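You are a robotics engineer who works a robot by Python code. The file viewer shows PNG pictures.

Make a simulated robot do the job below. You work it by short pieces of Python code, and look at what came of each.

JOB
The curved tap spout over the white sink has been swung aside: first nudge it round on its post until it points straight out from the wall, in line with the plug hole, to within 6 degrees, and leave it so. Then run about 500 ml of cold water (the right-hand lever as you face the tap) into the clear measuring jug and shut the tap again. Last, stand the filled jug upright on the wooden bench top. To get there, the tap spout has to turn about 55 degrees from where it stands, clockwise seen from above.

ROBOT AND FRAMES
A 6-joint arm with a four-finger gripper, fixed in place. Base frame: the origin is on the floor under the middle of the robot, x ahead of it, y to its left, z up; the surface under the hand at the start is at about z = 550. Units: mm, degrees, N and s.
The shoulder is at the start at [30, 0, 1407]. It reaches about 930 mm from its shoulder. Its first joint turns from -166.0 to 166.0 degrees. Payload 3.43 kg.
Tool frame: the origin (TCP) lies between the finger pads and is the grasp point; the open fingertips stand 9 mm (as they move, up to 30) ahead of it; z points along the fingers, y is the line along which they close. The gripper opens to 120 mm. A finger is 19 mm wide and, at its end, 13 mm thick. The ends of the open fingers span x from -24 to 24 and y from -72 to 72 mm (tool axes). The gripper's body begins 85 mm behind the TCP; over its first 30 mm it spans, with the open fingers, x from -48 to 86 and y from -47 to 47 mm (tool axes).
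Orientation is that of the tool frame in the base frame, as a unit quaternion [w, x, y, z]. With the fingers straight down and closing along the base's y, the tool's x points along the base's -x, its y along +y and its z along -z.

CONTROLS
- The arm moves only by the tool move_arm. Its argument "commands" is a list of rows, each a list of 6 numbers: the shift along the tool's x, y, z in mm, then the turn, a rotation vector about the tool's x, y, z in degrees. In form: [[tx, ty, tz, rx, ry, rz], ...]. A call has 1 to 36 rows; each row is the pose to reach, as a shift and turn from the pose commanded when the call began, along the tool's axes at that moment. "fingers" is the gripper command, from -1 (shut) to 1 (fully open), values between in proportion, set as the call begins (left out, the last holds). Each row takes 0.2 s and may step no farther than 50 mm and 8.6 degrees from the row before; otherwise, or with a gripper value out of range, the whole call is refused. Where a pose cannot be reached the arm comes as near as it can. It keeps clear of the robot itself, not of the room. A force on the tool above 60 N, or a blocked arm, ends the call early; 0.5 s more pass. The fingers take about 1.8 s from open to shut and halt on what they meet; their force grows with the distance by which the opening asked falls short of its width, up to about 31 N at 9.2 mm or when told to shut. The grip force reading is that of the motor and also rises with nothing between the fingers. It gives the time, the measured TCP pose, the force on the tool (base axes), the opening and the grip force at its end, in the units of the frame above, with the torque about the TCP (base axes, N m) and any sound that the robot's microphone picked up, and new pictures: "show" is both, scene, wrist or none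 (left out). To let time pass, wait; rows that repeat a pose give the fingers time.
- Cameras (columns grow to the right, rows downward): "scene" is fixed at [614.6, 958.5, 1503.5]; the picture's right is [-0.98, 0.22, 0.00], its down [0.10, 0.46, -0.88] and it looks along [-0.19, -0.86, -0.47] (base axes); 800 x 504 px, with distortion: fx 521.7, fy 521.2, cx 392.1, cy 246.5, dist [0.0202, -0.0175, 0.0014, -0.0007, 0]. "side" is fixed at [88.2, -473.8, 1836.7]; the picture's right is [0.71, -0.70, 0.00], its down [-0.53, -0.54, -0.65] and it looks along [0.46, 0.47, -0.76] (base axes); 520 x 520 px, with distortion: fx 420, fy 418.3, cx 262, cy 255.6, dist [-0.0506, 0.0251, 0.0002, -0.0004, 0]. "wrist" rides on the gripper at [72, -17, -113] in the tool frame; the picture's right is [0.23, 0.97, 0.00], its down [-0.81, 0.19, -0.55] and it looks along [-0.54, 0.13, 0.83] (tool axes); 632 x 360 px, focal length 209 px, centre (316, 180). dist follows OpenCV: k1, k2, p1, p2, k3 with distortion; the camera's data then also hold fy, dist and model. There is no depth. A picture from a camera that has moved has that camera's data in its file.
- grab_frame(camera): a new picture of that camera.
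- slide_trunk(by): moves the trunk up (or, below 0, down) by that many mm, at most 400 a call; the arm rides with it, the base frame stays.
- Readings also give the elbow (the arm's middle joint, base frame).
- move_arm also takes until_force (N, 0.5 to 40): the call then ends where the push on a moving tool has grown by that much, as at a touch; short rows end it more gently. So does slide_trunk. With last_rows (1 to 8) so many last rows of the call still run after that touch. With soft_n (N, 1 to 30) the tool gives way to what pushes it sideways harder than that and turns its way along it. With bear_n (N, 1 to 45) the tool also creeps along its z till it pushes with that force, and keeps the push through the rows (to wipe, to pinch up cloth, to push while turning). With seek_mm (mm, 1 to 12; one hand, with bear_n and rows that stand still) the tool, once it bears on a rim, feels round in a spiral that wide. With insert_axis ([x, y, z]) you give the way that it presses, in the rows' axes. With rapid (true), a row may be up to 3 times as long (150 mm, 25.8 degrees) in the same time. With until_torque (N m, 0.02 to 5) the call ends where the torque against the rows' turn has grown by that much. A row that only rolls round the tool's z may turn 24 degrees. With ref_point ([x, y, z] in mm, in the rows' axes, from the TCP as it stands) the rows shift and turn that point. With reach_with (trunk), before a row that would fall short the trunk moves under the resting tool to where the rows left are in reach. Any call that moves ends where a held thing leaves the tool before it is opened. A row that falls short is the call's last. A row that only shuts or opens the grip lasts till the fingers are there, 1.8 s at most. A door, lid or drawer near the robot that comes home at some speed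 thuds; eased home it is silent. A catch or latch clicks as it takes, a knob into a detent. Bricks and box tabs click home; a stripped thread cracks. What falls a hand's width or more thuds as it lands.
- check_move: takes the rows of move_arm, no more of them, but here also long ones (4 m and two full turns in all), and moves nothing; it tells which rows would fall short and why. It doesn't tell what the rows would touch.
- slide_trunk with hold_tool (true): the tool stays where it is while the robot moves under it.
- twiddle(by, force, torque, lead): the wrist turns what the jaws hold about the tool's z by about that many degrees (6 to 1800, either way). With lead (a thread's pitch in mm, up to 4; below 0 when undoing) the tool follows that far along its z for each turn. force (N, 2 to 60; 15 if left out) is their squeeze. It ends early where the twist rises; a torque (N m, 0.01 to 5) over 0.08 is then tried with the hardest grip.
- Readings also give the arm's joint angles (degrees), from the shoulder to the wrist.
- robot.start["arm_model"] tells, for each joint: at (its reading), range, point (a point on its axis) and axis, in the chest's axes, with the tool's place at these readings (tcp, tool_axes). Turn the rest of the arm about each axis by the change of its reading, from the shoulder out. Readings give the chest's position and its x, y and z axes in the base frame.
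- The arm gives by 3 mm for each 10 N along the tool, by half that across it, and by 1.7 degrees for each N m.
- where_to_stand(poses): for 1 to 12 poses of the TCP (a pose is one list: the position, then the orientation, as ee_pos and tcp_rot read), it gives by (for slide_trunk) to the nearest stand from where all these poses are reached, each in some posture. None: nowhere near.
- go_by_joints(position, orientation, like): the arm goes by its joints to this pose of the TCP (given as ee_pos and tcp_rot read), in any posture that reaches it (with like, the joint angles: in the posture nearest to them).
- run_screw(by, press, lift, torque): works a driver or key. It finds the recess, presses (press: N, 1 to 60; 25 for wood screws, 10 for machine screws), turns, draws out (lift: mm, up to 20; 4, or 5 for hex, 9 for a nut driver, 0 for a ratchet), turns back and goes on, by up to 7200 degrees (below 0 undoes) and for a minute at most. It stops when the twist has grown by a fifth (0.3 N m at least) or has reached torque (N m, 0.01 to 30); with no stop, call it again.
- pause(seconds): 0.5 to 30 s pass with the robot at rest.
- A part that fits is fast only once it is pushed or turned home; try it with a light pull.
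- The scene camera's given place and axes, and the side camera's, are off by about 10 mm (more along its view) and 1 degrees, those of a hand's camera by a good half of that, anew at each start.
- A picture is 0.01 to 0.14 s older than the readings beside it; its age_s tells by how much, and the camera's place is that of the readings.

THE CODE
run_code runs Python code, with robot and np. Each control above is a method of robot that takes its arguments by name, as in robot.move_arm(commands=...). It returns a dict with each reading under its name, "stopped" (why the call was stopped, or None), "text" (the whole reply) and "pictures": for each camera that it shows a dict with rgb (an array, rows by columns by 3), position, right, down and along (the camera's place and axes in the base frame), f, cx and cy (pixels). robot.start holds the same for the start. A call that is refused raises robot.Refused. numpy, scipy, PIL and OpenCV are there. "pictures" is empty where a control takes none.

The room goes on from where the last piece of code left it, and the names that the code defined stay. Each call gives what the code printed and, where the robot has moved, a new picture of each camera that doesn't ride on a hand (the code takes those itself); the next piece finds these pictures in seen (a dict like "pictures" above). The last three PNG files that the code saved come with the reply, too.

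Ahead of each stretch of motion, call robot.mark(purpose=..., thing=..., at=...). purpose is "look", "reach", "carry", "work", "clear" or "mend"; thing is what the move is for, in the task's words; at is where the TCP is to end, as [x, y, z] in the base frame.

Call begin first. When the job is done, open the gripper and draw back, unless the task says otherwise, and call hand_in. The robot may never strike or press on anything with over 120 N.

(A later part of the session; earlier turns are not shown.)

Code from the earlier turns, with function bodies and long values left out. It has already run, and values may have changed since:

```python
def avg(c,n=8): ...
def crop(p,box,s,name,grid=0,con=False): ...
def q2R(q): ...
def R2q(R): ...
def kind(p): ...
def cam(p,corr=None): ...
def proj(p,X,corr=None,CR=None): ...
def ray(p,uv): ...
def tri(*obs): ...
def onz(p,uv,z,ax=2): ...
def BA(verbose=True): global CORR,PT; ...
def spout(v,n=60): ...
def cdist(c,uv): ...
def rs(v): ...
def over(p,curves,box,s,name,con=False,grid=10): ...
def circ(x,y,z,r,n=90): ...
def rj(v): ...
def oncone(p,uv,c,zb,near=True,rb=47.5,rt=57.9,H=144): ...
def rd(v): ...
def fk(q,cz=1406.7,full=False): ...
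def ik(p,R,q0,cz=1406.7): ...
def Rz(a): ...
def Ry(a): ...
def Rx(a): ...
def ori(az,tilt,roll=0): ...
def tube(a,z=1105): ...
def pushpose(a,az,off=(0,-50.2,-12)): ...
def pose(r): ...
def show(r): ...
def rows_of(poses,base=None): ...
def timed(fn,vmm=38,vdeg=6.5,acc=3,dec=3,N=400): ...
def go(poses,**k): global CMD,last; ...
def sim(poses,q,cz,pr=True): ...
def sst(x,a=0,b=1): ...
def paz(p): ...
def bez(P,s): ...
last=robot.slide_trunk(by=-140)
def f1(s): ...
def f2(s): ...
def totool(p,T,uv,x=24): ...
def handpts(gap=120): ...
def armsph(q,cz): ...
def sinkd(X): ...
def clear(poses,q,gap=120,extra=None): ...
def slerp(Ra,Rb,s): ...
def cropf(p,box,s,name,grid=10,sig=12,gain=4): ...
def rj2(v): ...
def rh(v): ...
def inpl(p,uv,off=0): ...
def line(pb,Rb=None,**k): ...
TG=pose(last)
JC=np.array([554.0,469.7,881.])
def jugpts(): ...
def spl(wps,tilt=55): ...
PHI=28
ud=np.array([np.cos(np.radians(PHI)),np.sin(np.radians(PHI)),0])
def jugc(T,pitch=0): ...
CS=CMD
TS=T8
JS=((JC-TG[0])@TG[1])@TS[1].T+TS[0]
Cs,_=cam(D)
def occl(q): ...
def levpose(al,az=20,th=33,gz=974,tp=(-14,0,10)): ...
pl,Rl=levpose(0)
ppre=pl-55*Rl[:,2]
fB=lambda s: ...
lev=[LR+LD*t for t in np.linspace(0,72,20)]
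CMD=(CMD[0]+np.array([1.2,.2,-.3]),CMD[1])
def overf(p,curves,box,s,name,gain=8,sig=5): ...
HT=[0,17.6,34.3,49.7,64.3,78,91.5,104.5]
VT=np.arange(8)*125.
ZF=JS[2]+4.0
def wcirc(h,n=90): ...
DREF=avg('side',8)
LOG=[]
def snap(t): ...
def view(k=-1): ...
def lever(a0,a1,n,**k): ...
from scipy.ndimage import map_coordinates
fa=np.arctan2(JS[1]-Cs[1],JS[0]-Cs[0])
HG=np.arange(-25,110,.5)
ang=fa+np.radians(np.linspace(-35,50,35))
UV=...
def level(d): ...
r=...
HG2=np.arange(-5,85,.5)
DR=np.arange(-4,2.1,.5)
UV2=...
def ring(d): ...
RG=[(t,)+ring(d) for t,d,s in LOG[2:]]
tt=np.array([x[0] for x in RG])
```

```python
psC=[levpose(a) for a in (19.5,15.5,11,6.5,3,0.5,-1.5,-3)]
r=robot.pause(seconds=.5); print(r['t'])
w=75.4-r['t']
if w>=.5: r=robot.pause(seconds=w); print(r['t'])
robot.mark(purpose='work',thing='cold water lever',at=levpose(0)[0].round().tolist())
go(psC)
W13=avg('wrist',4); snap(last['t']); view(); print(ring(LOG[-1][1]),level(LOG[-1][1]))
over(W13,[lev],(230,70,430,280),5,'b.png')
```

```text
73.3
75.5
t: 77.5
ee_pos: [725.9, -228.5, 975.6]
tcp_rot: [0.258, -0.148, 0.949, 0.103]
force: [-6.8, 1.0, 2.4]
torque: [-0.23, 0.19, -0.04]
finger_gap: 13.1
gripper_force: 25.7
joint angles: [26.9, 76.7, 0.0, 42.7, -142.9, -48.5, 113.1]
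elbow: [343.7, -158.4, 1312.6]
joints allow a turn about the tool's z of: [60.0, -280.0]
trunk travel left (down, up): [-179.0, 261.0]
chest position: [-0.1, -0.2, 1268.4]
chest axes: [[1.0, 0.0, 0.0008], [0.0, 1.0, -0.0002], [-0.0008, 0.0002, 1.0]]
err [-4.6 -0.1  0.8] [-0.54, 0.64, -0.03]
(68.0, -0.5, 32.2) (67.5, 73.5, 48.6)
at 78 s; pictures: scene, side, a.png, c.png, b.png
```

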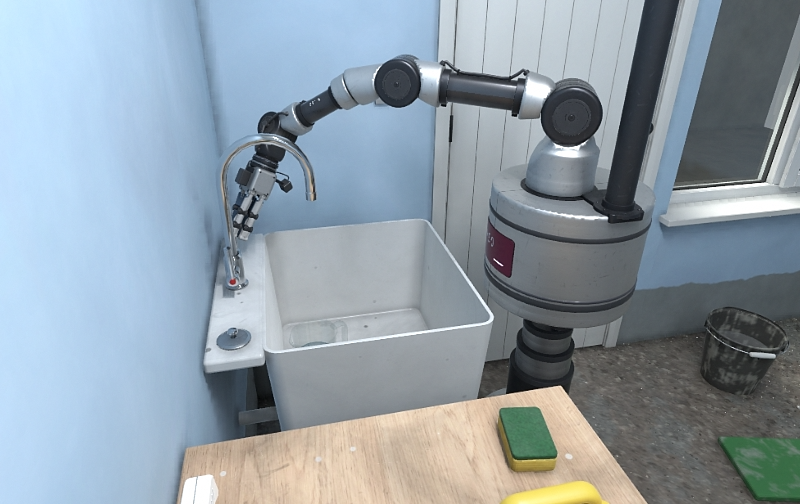

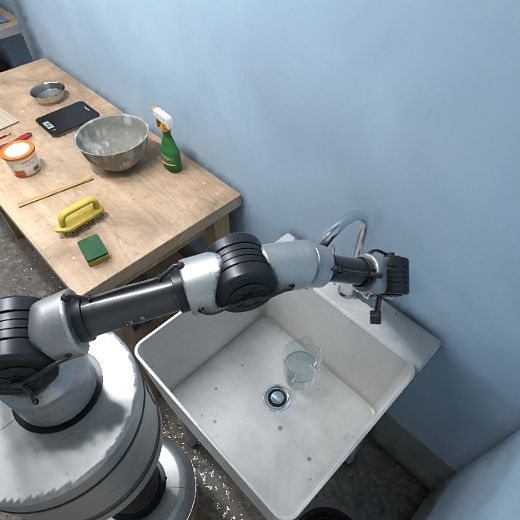

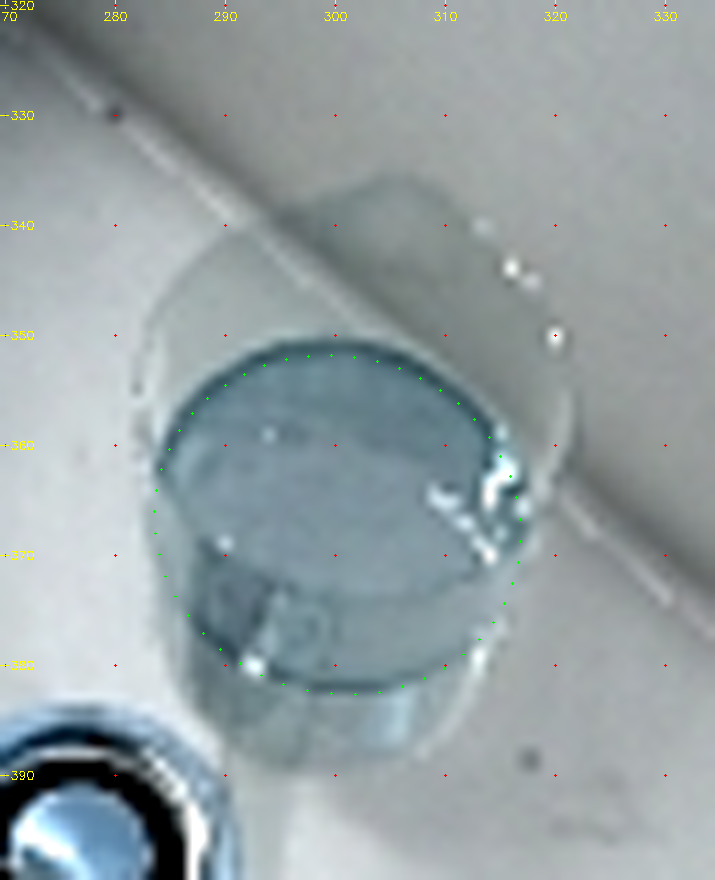

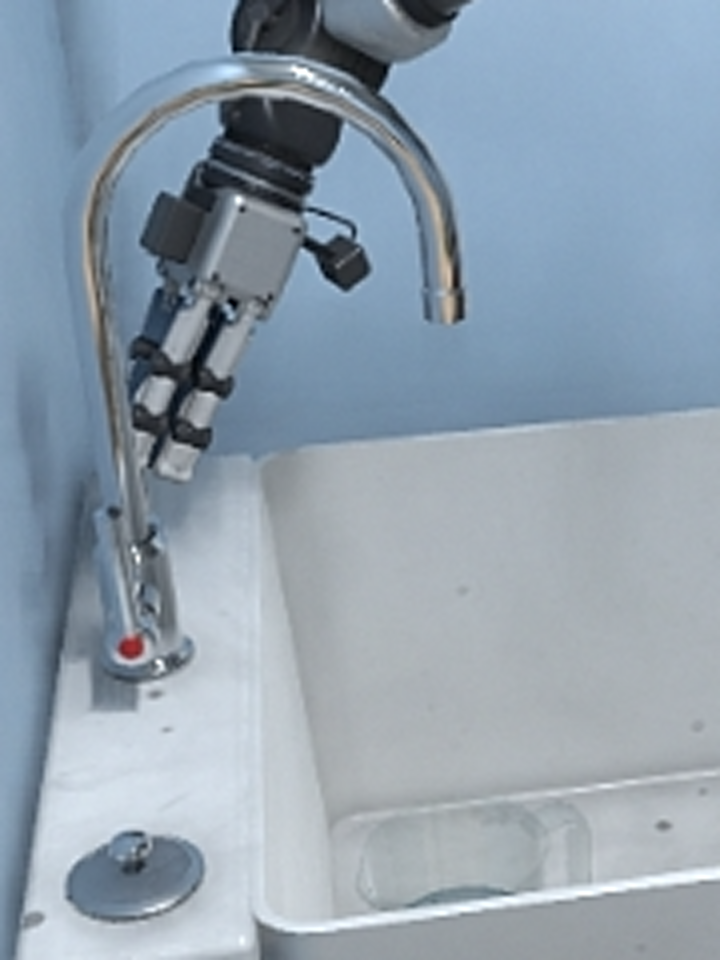

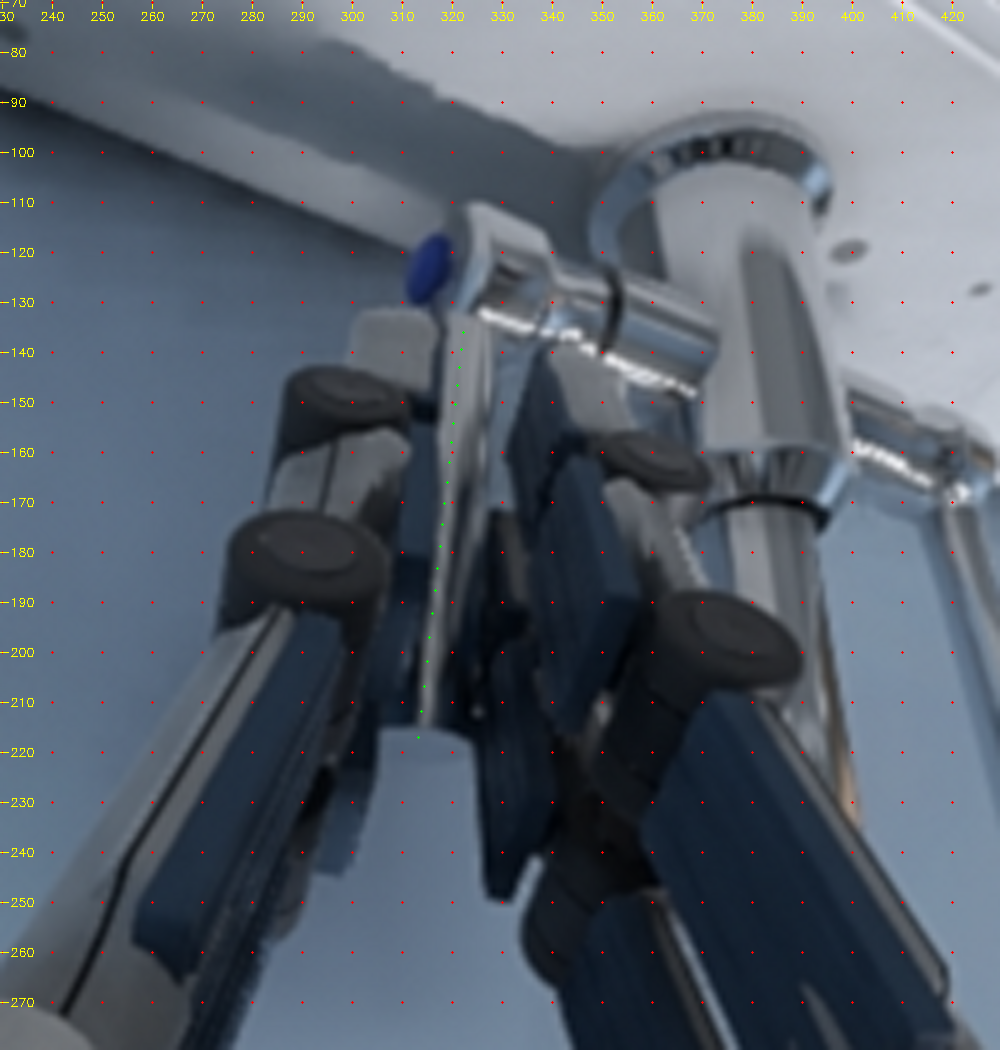

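```python
p,R=CMD
go([(p+[d,0,0],R) for d in (1.5,3,4.5,6)],until_force=6)
W14=avg('wrist',4); over(W14,[lev],(230,70,430,280),5,'b.png')
```

```text
t: 78.8
ee_pos: [729.3, -228.2, 975.0]
tcp_rot: [0.256, -0.149, 0.949, 0.106]
force: [-3.1, 1.9, 2.8]
torque: [0.0, -0.11, 0.04]
finger_gap: 13.1
gripper_force: 25.1
joint angles: [27.0, 77.5, 0.0, 40.9, -143.5, -49.7, 113.9]
elbow: [345.0, -162.8, 1307.3]
joints allow a turn about the tool's z of: [60.0, -280.0]
trunk travel left (down, up): [-179.0, 261.0]
chest position: [0.2, -0.2, 1268.4]
chest axes: [[1.0, 0.0, 0.0005], [0.0, 1.0, -0.0002], [-0.0005, 0.0002, 1.0]]
stopped in row 4: the force on the tool changed by as much as was asked; the commanded pose now lies on the row's line, as far along as the tool got
err [-7.2  0.2  0.2] [-0.28, 0.89, 0.2]
at 79 s; pictures: scene, side, b.png
```

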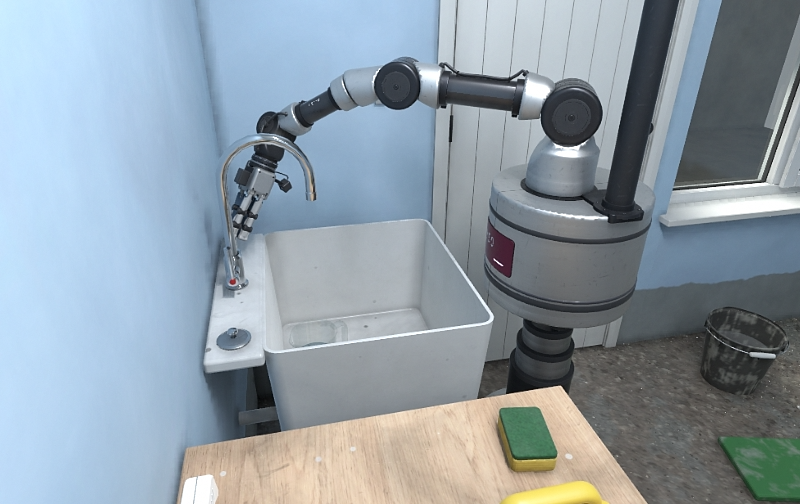

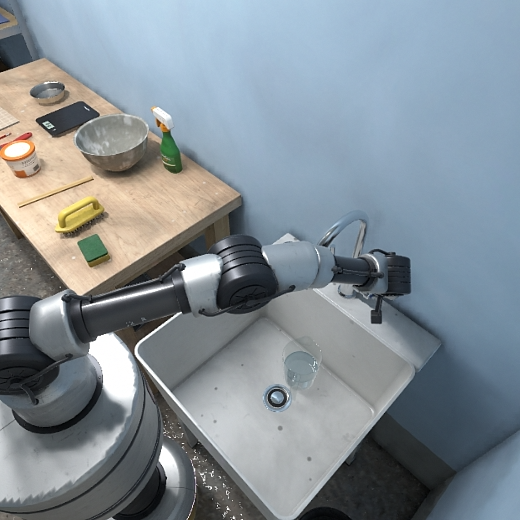

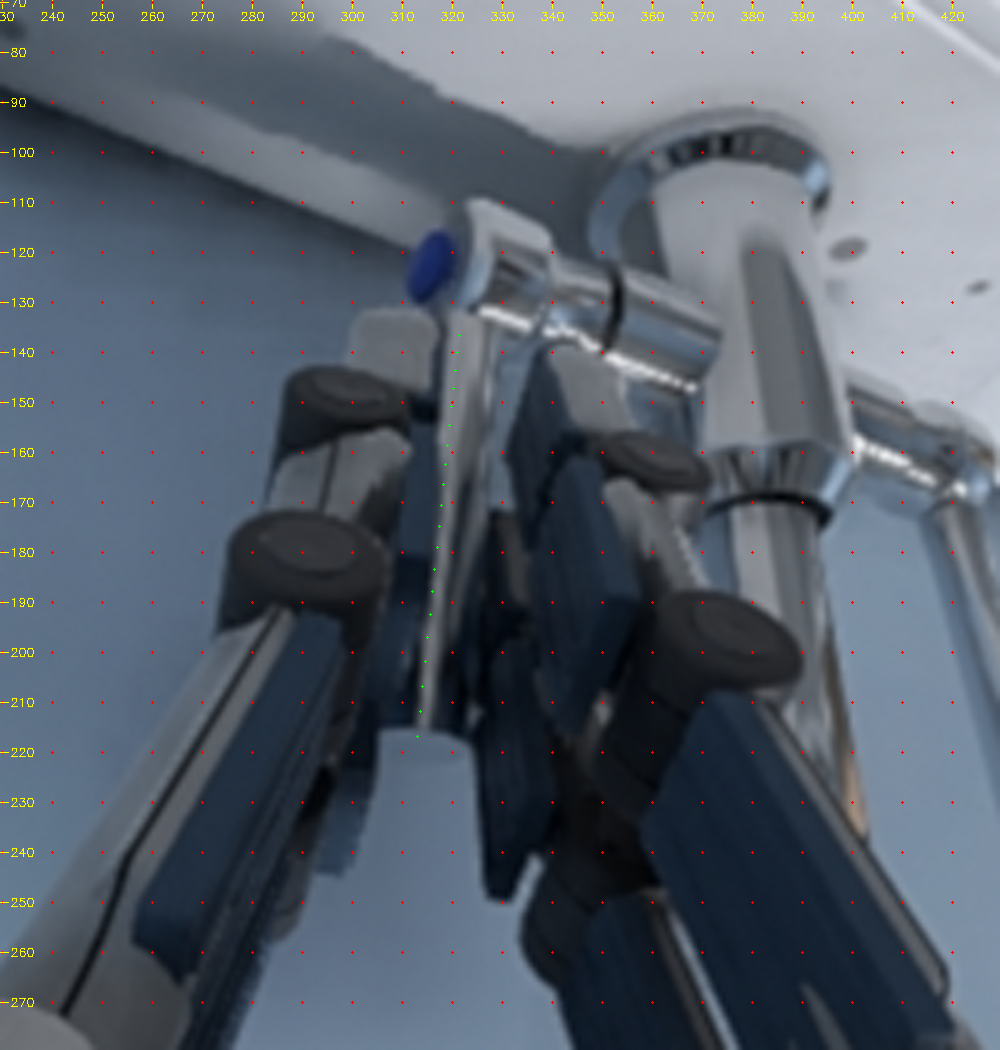

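```python
CMD=(np.array([730.2,p[1],p[2]]),R)
robot.mark(purpose='clear',thing='cold water lever',at=ppre.round().tolist())
go([CMD]*2+line(ppre,Rl,vmm=24,acc=2,dec=1),fingers=-0.3)
W15=avg('wrist',4); over(W15,[lev],(290,80,440,210),8,'a.png')
snap(last['t']); print(ring(LOG[-1][1]),level(LOG[-1][1]))
over(LOG[-1][1],jugc(TS),(265,320,345,410),11,'b.png',True)
crop(LOG[-1][2],(195,180,285,310),8,'c.png',10)
```

```text
t: 81.4
ee_pos: [698.7, -243.6, 1017.9]
tcp_rot: [0.289, -0.149, 0.94, 0.101]
force: [0.5, -0.1, -0.8]
torque: [-0.01, 0.03, -0.01]
finger_gap: 41.5
gripper_force: 0.0
joint angles: [30.0, 65.6, 0.0, 59.9, -134.3, -43.7, 101.1]
elbow: [321.9, -167.7, 1380.2]
joints allow a turn about the tool's z of: [70.0, -270.0]
trunk travel left (down, up): [-179.0, 261.0]
chest position: [0.8, 0.9, 1267.9]
chest axes: [[1.0, 0.0, 0.0], [0.0, 1.0, 0.0], [0.0, 0.0, 1.0]]
err [-0.3  0.2 -0.9] [-0.15, -0.05, -0.21]
(68.5, -2.0, 28.5) (65.5, 71.2, 43.2)
at 81 s; pictures: scene, side, a.png, b.png, c.png
```

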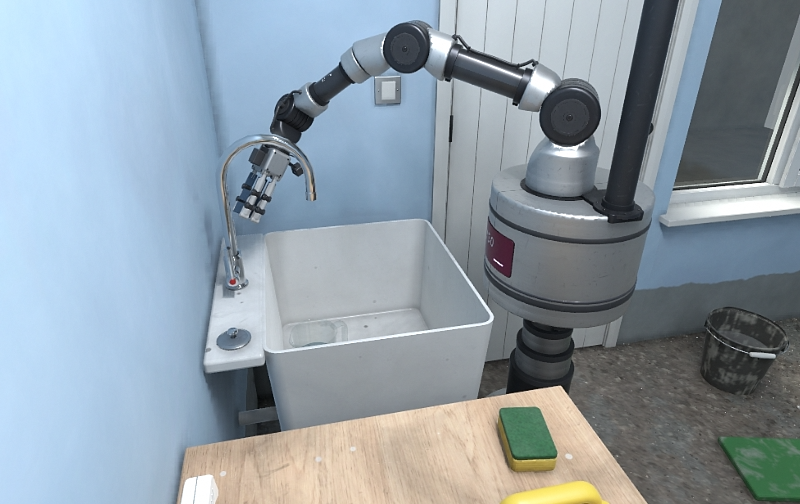

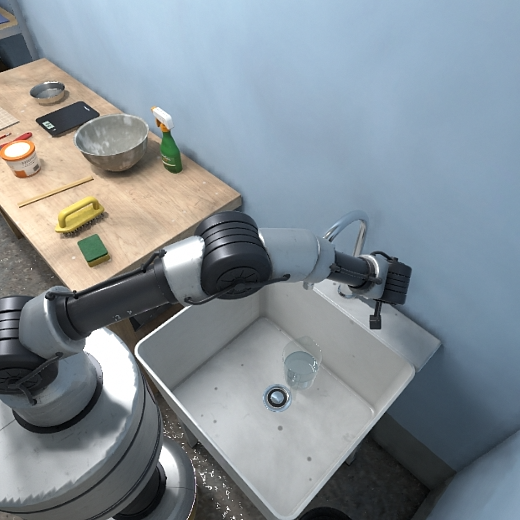

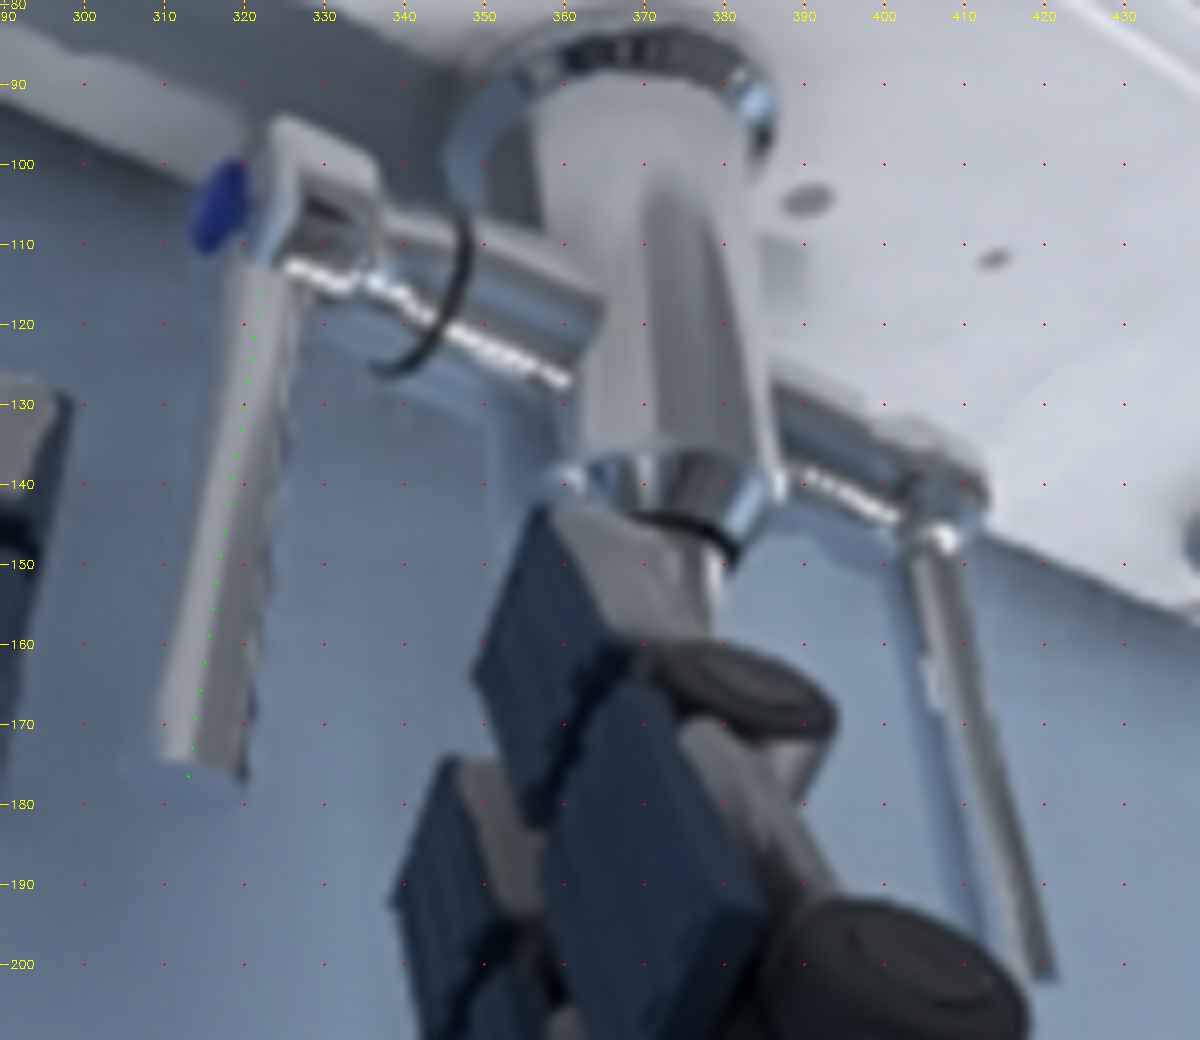

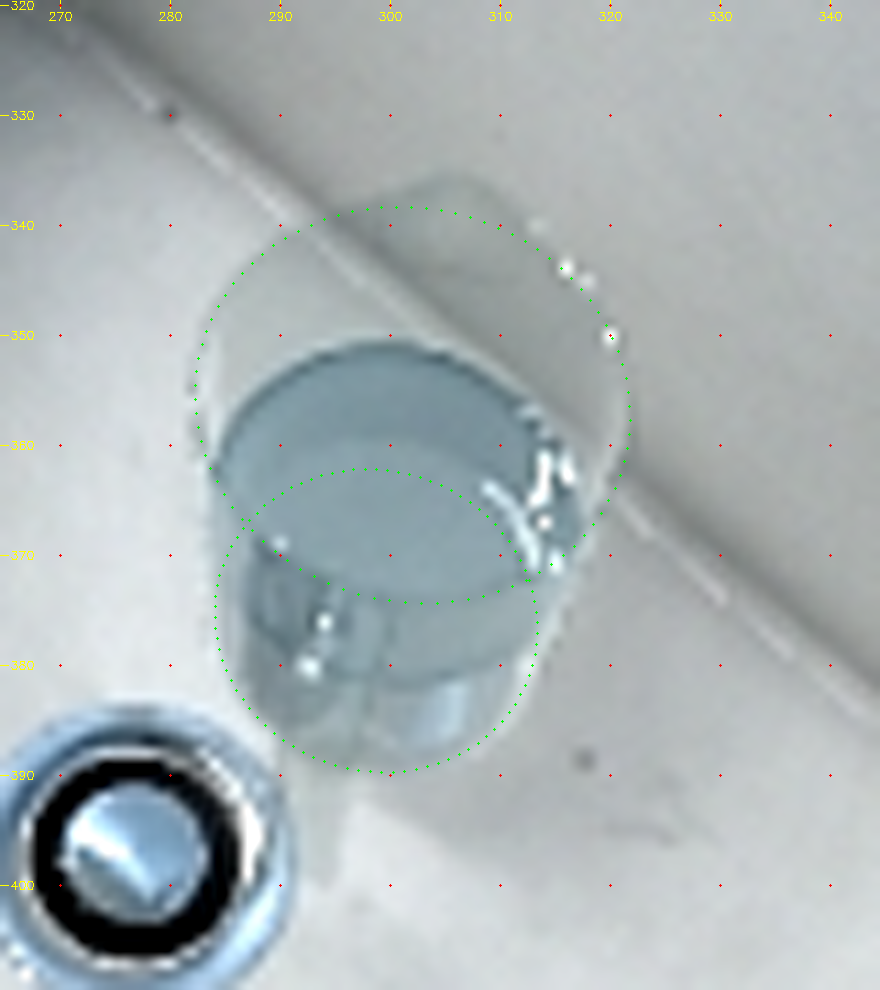

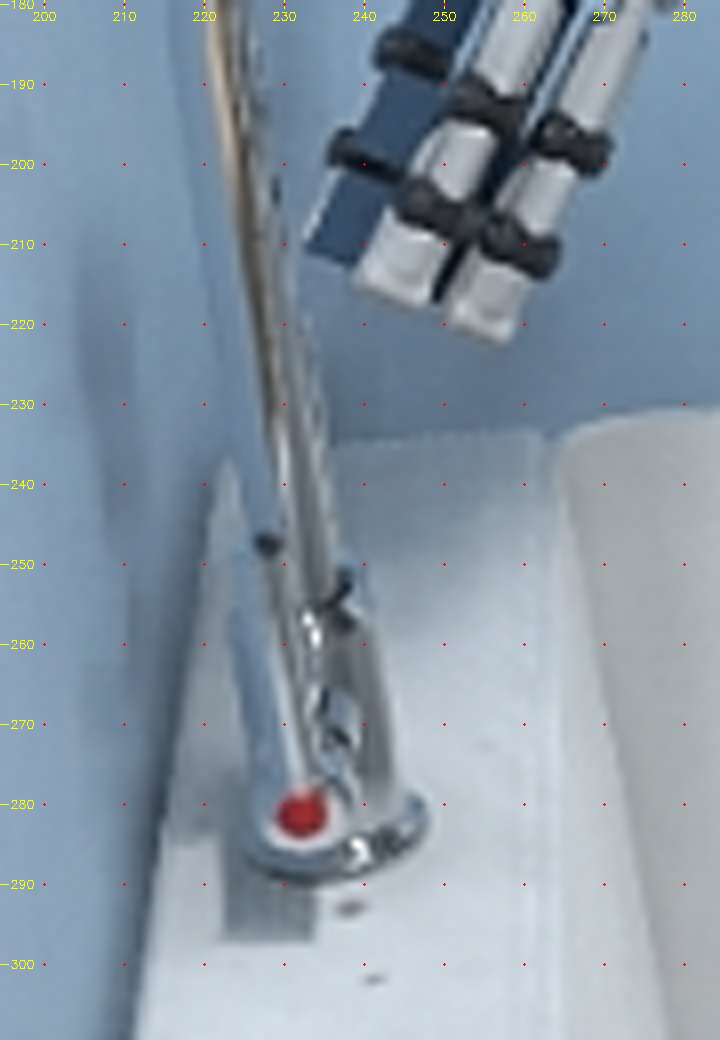

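```python
robot.mark(purpose='reach',thing='clear measuring jug',at=CS[0].round().tolist())
go(timed(lambda s:fB(1-s),vmm=42,vdeg=6,acc=2,dec=2))
W16=avg('wrist',6); T16=pose(last)
over(W16,[circ(JS[0],JS[1],JS[2]+h,r) for h,r in [(67,51.7),(144.3,58.5)]],(250,0,390,170),8,'a.png',True)
cropf(W16,(250,0,390,170),8,'b.png',gain=6,sig=5)
```

```text
t: 84.4
ee_pos: [476.1, -200.6, 736.0]
tcp_rot: [0.449, -0.215, 0.86, 0.112]
force: [-0.8, -0.8, 0.1]
torque: [0.02, 0.0, -0.01]
finger_gap: 41.5
gripper_force: 0.0
joint angles: [48.0, 94.4, 0.0, 83.5, -77.4, -54.6, 2.4]
elbow: [264.4, -261.5, 1202.9]
joints allow a turn about the tool's z of: [170.0, -170.0]
trunk travel left (down, up): [-179.0, 261.0]
chest position: [0.9, 1.0, 1267.9]
chest axes: [[1.0, 0.0, -0.0001], [0.0, 1.0, -0.0001], [0.0001, 0.0001, 1.0]]
err [-1.  -0.1 -0.7] [0.04, -0.13, 0.06]
at 84 s; pictures: scene, side, a.png, b.png
```

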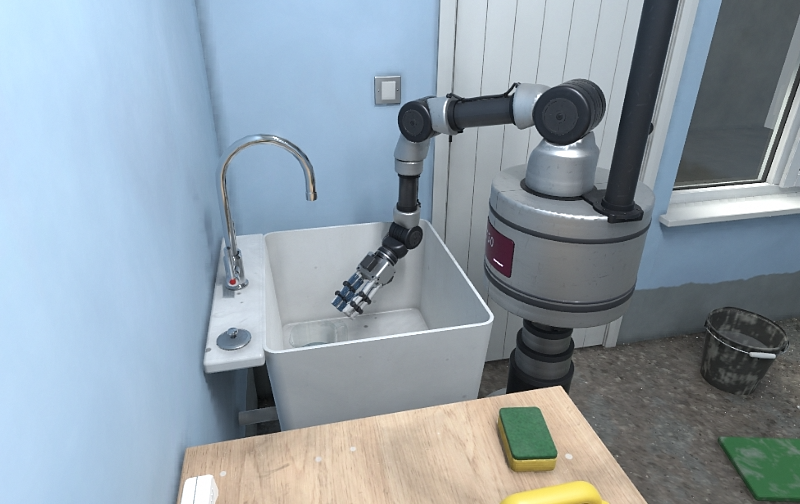

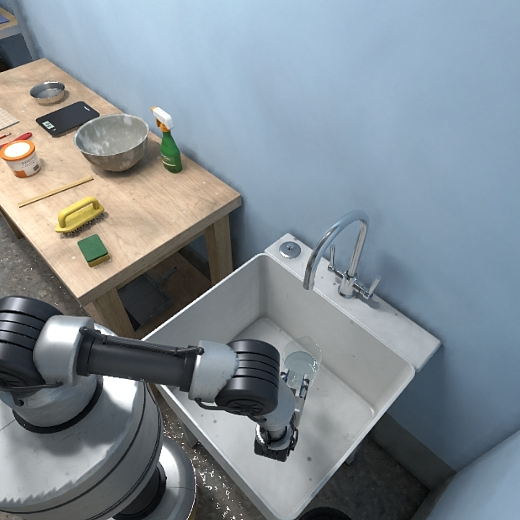

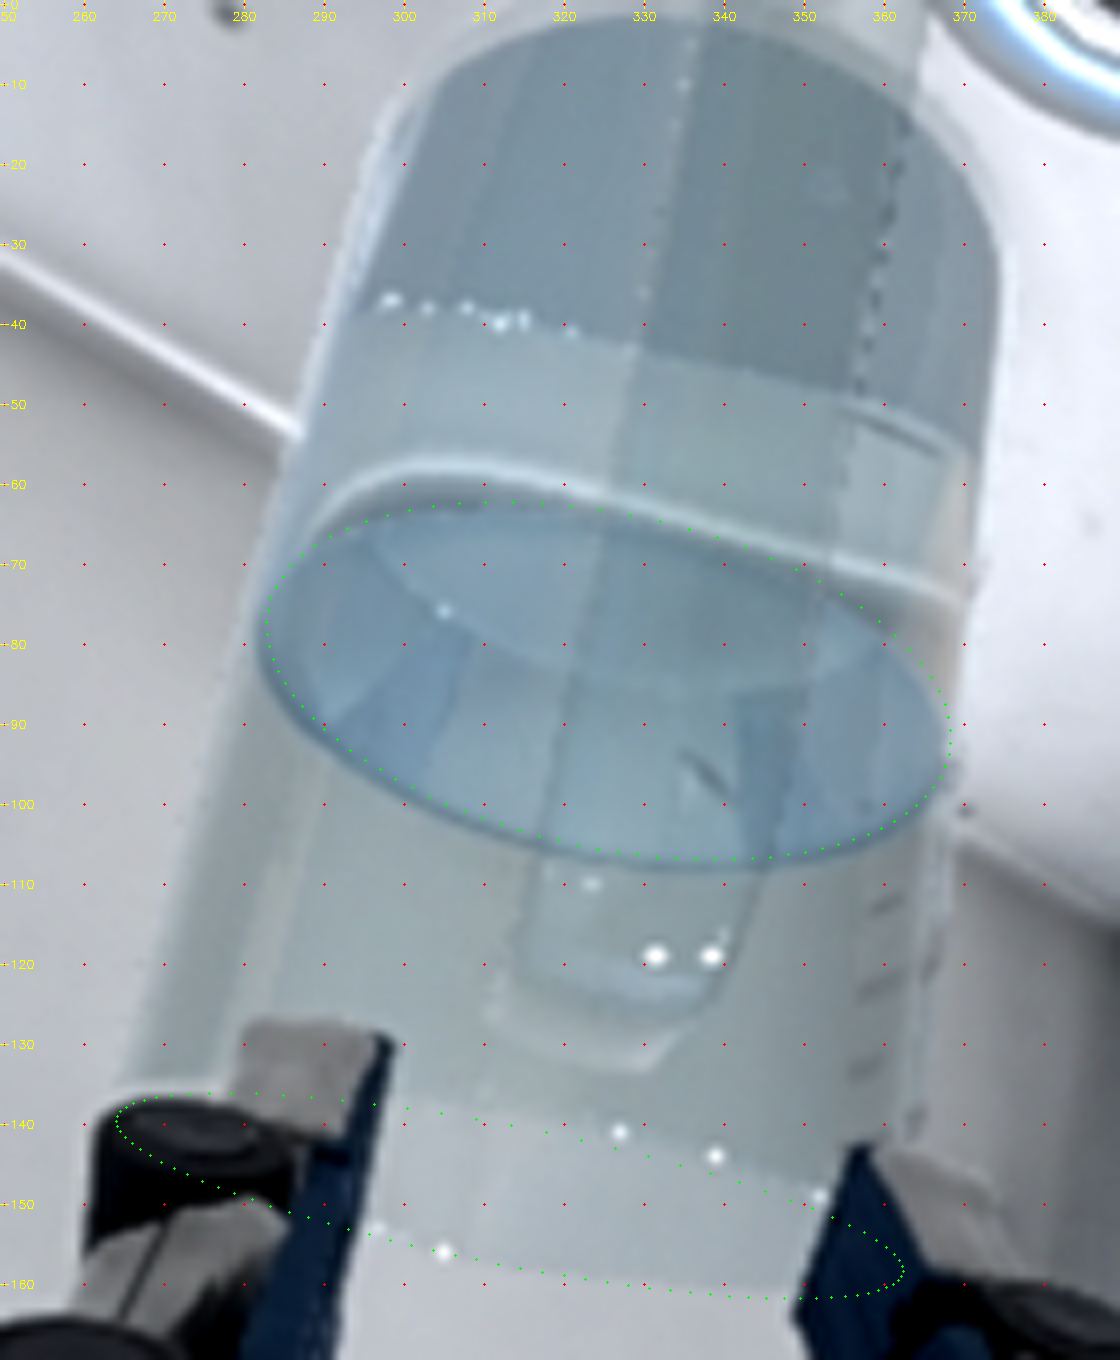

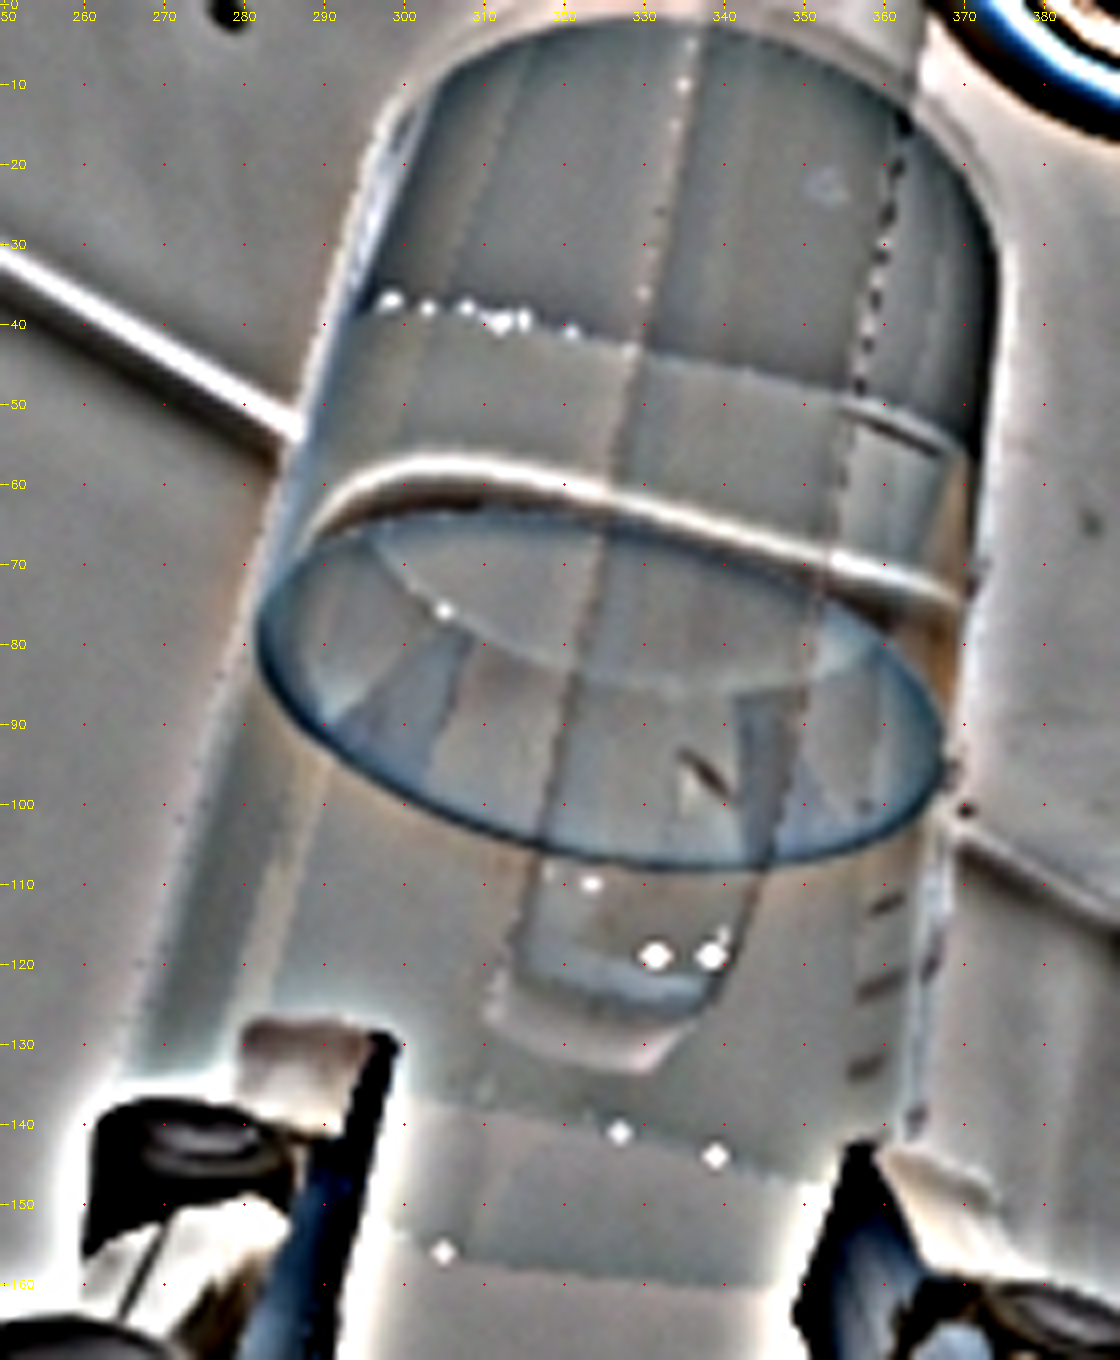

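```python
pg2=np.array([485.8,-195.9,662.3])
go(line(pg2,ori(PHI,55),vmm=22,acc=1,dec=2))
assert not last['stopped'] and np.linalg.norm(last['force'])<3
go([CMD]*4,fingers=-1)
assert 19<last['finger_gap']<25
W17=avg('wrist',4); T17=pose(last)
robot.mark(purpose='carry',thing='clear measuring jug',at=[576,373,991])
go(line(pg2+[0,0,22],ori(PHI,56),vmm=8,acc=2,dec=1))
r=robot.pause(seconds=1.5); print(r['text'])
W18=avg('wrist',4); T18=pose(r)
over(W17,jugc(T17),(240,40,390,240),5,'a.png',True); over(W18,jugc(T18),(240,40,390,240),5,'b.png',True)
```

```text
t: 85.9
ee_pos: [484.6, -196.3, 661.9]
tcp_rot: [0.448, -0.214, 0.861, 0.11]
force: [0.8, 0.1, 0.5]
torque: [-0.01, -0.02, 0.01]
finger_gap: 41.5
gripper_force: 0.1
joint angles: [46.7, 107.7, 0.0, 65.6, -79.3, -53.5, 8.0]
elbow: [253.0, -236.7, 1127.3]
joints allow a turn about the tool's z of: [160.0, -180.0]
trunk travel left (down, up): [-179.0, 261.0]
chest position: [0.8, 0.9, 1267.9]
chest axes: [[1.0, 0.0, 0.0], [0.0, 1.0, 0.0], [0.0, 0.0, 1.0]]
err [-1.2 -0.4 -0.4] [-0.14, -0.01, -0.15]
t: 87.4
ee_pos: [484.1, -196.0, 663.0]
tcp_rot: [0.448, -0.214, 0.861, 0.11]
force: [-1.1, 0.2, 0.7]
mean force: [-0.02, -0.05, 0.06]
torque: [0.0, 0.03, 0.03]
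finger_gap: 22.1
gripper_force: 31.0
joint angles: [46.6, 107.7, 0.0, 65.5, -79.3, -53.5, 8.1]
elbow: [252.4, -239.1, 1125.2]
joints allow a turn about the tool's z of: [160.0, -180.0]
trunk travel left (down, up): [-179.0, 261.0]
chest position: [0.8, 0.9, 1267.9]
chest axes: [[1.0, 0.0, 0.0], [0.0, 1.0, 0.0], [0.0, 0.0, 1.0]]
err [-1.7 -0.1  0.7] [-0.14, -0.01, -0.15]
t: 88.8
ee_pos: [486.0, -195.8, 684.2]
tcp_rot: [0.453, -0.212, 0.858, 0.113]
force: [1.5, 0.3, -4.1]
torque: [-0.03, 0.12, 0.0]
finger_gap: 22.1
gripper_force: 30.8
joint angles: [46.8, 104.1, 0.0, 70.6, -78.3, -54.5, 6.4]
elbow: [259.2, -240.7, 1148.7]
joints allow a turn about the tool's z of: [160.0, -180.0]
trunk travel left (down, up): [-179.0, 261.0]
chest position: [1.2, 0.9, 1267.9]
chest axes: [[1.0, 0.0, -0.0003], [0.0, 1.0, 0.0], [0.0003, 0.0, 1.0]]
err [ 0.2  0.1 -0.1] [-0.05, 0.32, -0.19]
t: 90.3
ee_pos: [485.8, -195.8, 684.1]
tcp_rot: [0.454, -0.212, 0.858, 0.113]
force: [0.5, 0.7, -3.4]
mean force: [0.77, 0.39, -3.4]
torque: [-0.06, 0.02, -0.03]
finger_gap: 22.1
gripper_force: 31.4
joint angles: [46.8, 104.1, 0.0, 70.6, -78.3, -54.6, 6.3]
elbow: [257.8, -243.0, 1147.9]
trunk travel left (down, up): [-179.0, 261.0]
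chest position: [1.1, 0.8, 1267.9]
chest axes: [[1.0, 0.0, -0.0002], [0.0, 1.0, 0.0001], [0.0002, -0.0001, 1.0]]
at 90 s; pictures: scene, side, a.png, b.png
```

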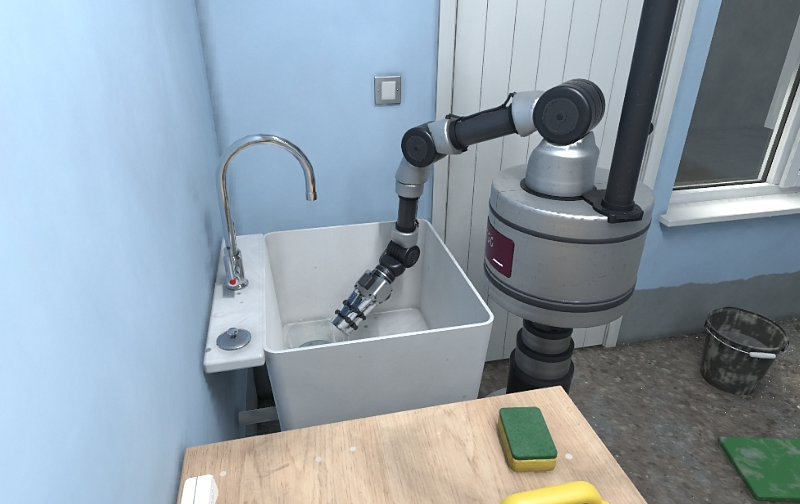

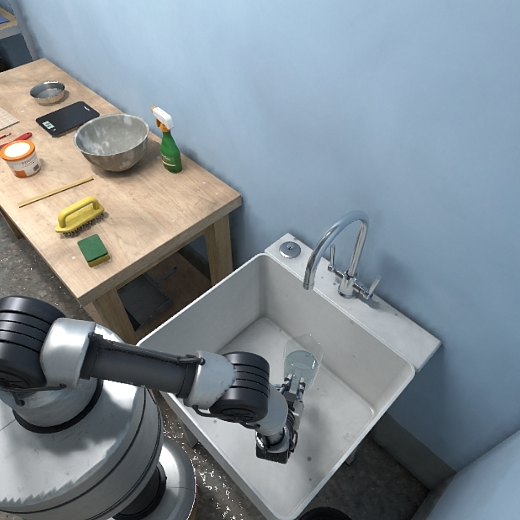

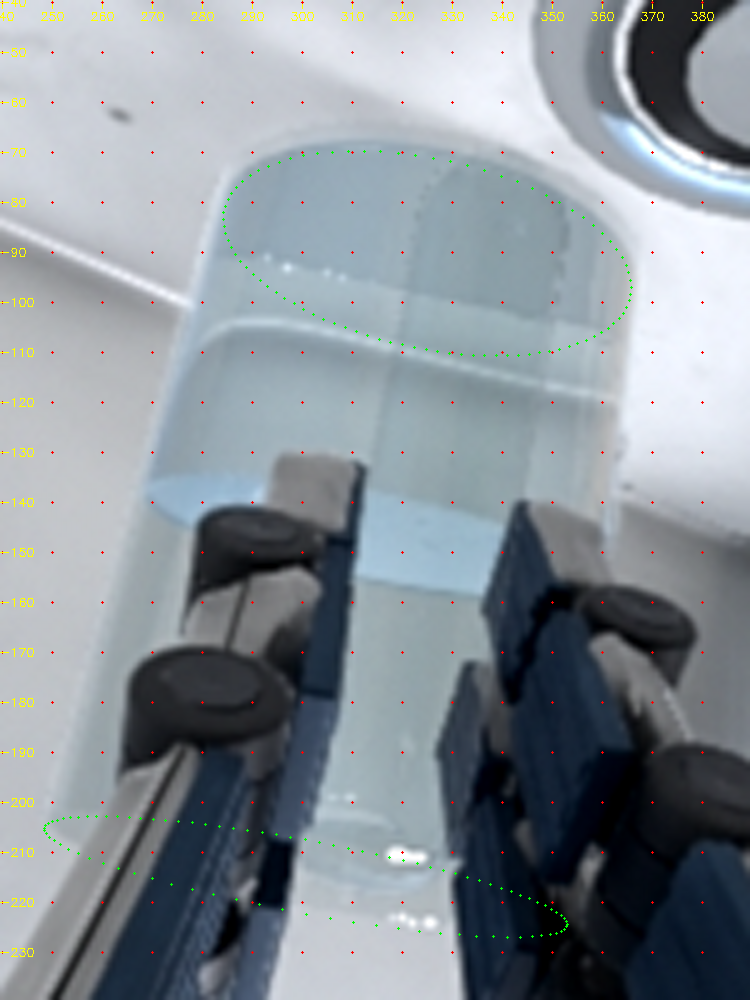

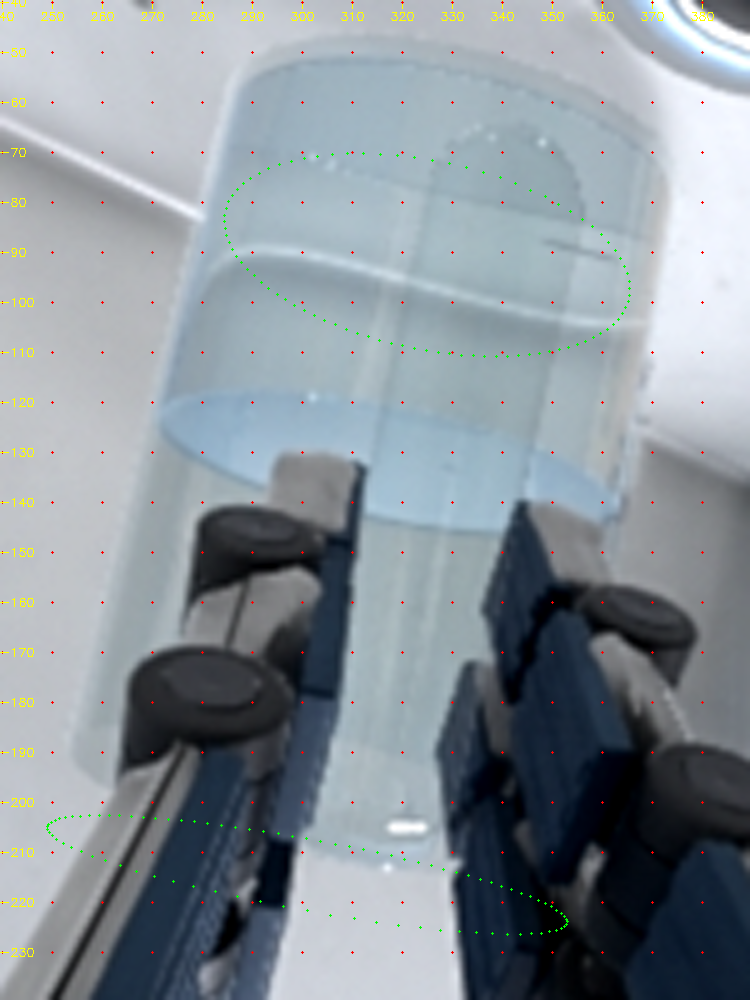

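```python
def jugt(T,ang,piv=(0,0,7),sh=(0,0,0)):
    out=[]
    for c in [circ(JC[0],JC[1],885,47.2),circ(JC[0],JC[1],1025.3,58.5)]:
        t=(c-TG[0])@TG[1]; t=(t-piv)@Ry(ang).T+piv+sh; out.append(t@T[1].T+T[0])
    return out
over(W18,jugt(T18,10),(240,40,390,240),5,'a.png',True)
D18=avg('side',3); over(D18,jugt(T18,10),(265,320,345,410),11,'b.png',True)
c=jugt(T18,10)[0]; print(c[c[:,2].argmin()],c[c[:,2].argmax()],c.mean(0))
crop(avg('scene',3),(275,280,385,355),10,'c.png',10,True)
```

```text
[ 600.4 -137.2  557.1] [ 517.2 -179.2  572.2] [ 558.6 -158.   564.7]
at 90 s; pictures: a.png, b.png, c.png
```

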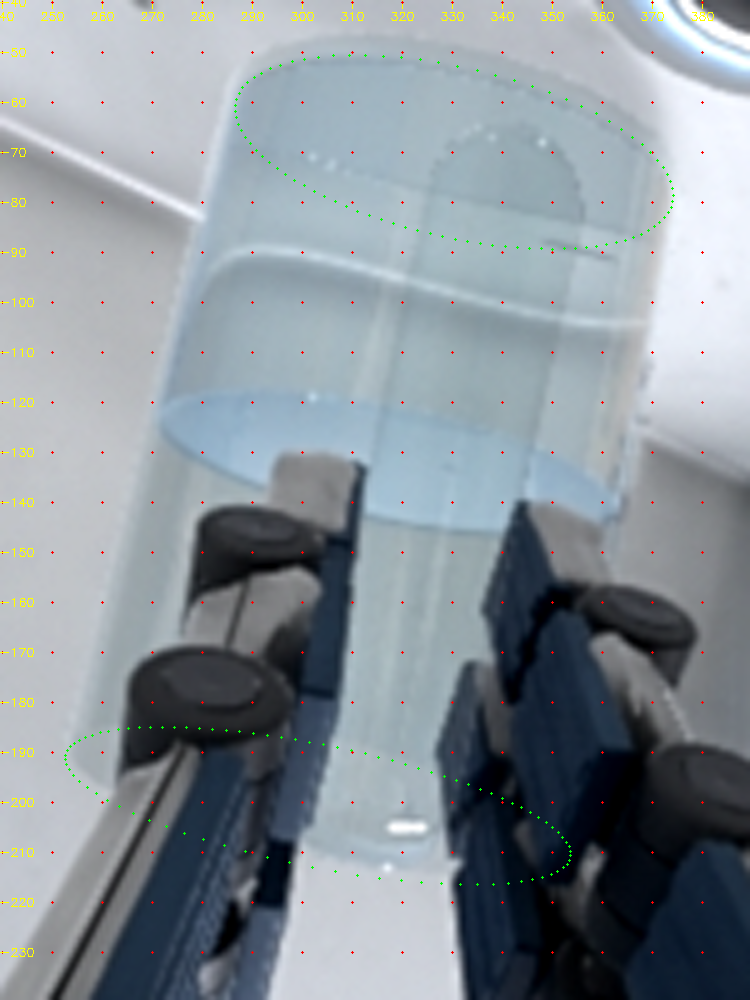

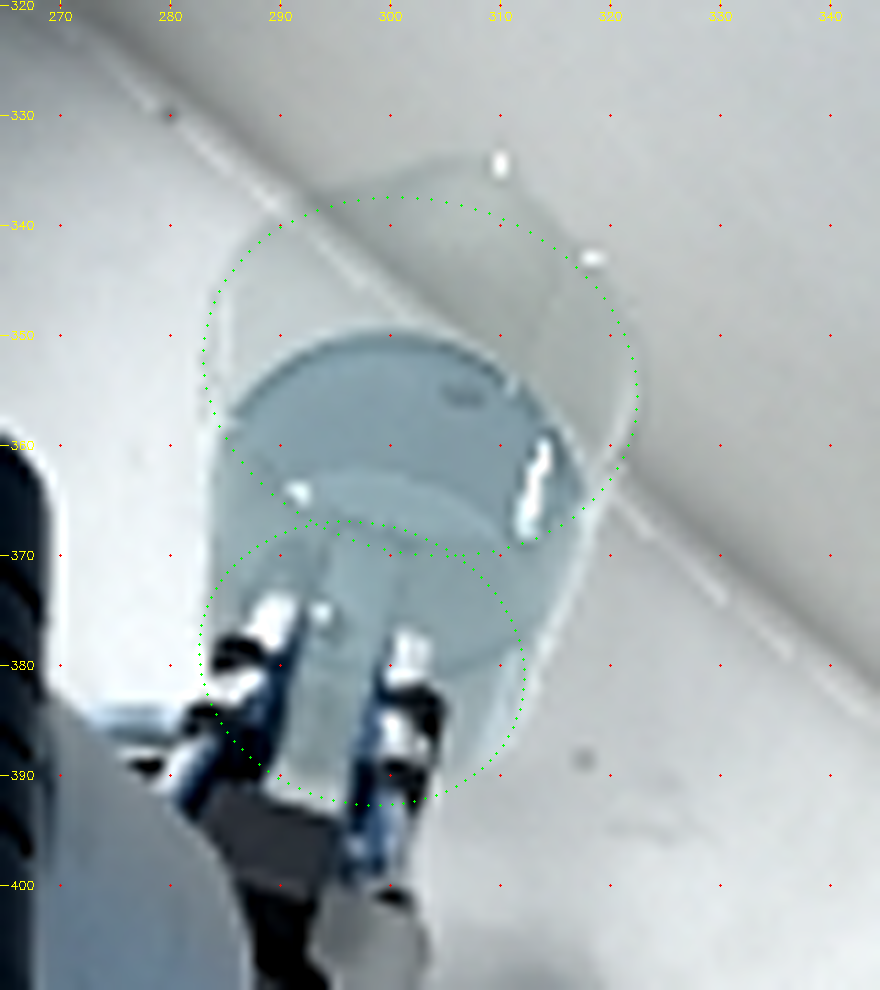

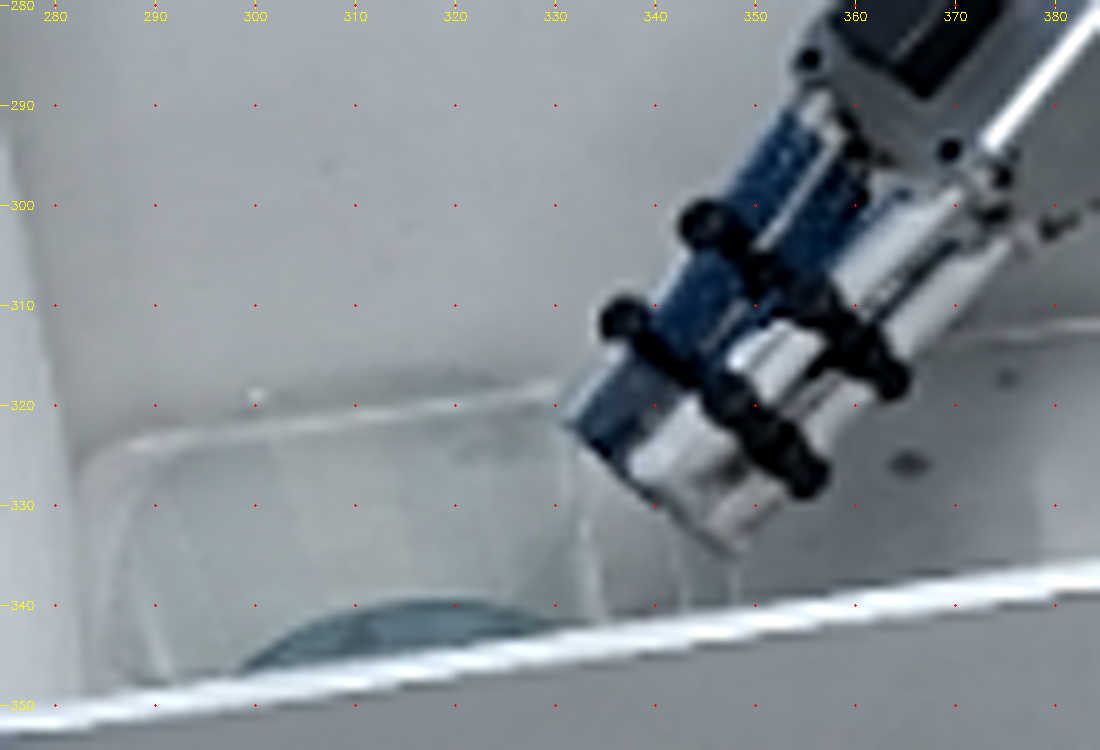

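```python
pd=pg2-5*ud+[0,0,-0.3]
robot.mark(purpose='mend',thing='clear measuring jug',at=pd.round().tolist())
go(line(pd,ori(PHI,55),vmm=5,acc=1,dec=1),until_force=18)
W19=avg('wrist',4); T19=pose(last); over(W19,jugt(T19,0),(240,40,390,240),5,'a.png',True)
```

```text
t: 91.9
ee_pos: [480.6, -199.0, 663.2]
tcp_rot: [0.452, -0.214, 0.859, 0.113]
force: [0.0, -0.4, -1.0]
torque: [0.03, -0.08, 0.02]
finger_gap: 22.1
gripper_force: 30.5
joint angles: [47.5, 107.9, 0.0, 65.4, -80.2, -54.1, 8.1]
elbow: [248.3, -240.3, 1124.3]
joints allow a turn about the tool's z of: [160.0, -180.0]
trunk travel left (down, up): [-179.0, 261.0]
chest position: [0.8, 0.9, 1267.9]
chest axes: [[1.0, 0.0, 0.0], [0.0, 1.0, 0.0], [0.0, 0.0, 1.0]]
err [-0.8 -0.8  1.2] [0.28, -0.44, -0.0]
at 92 s; pictures: scene, side, a.png
```

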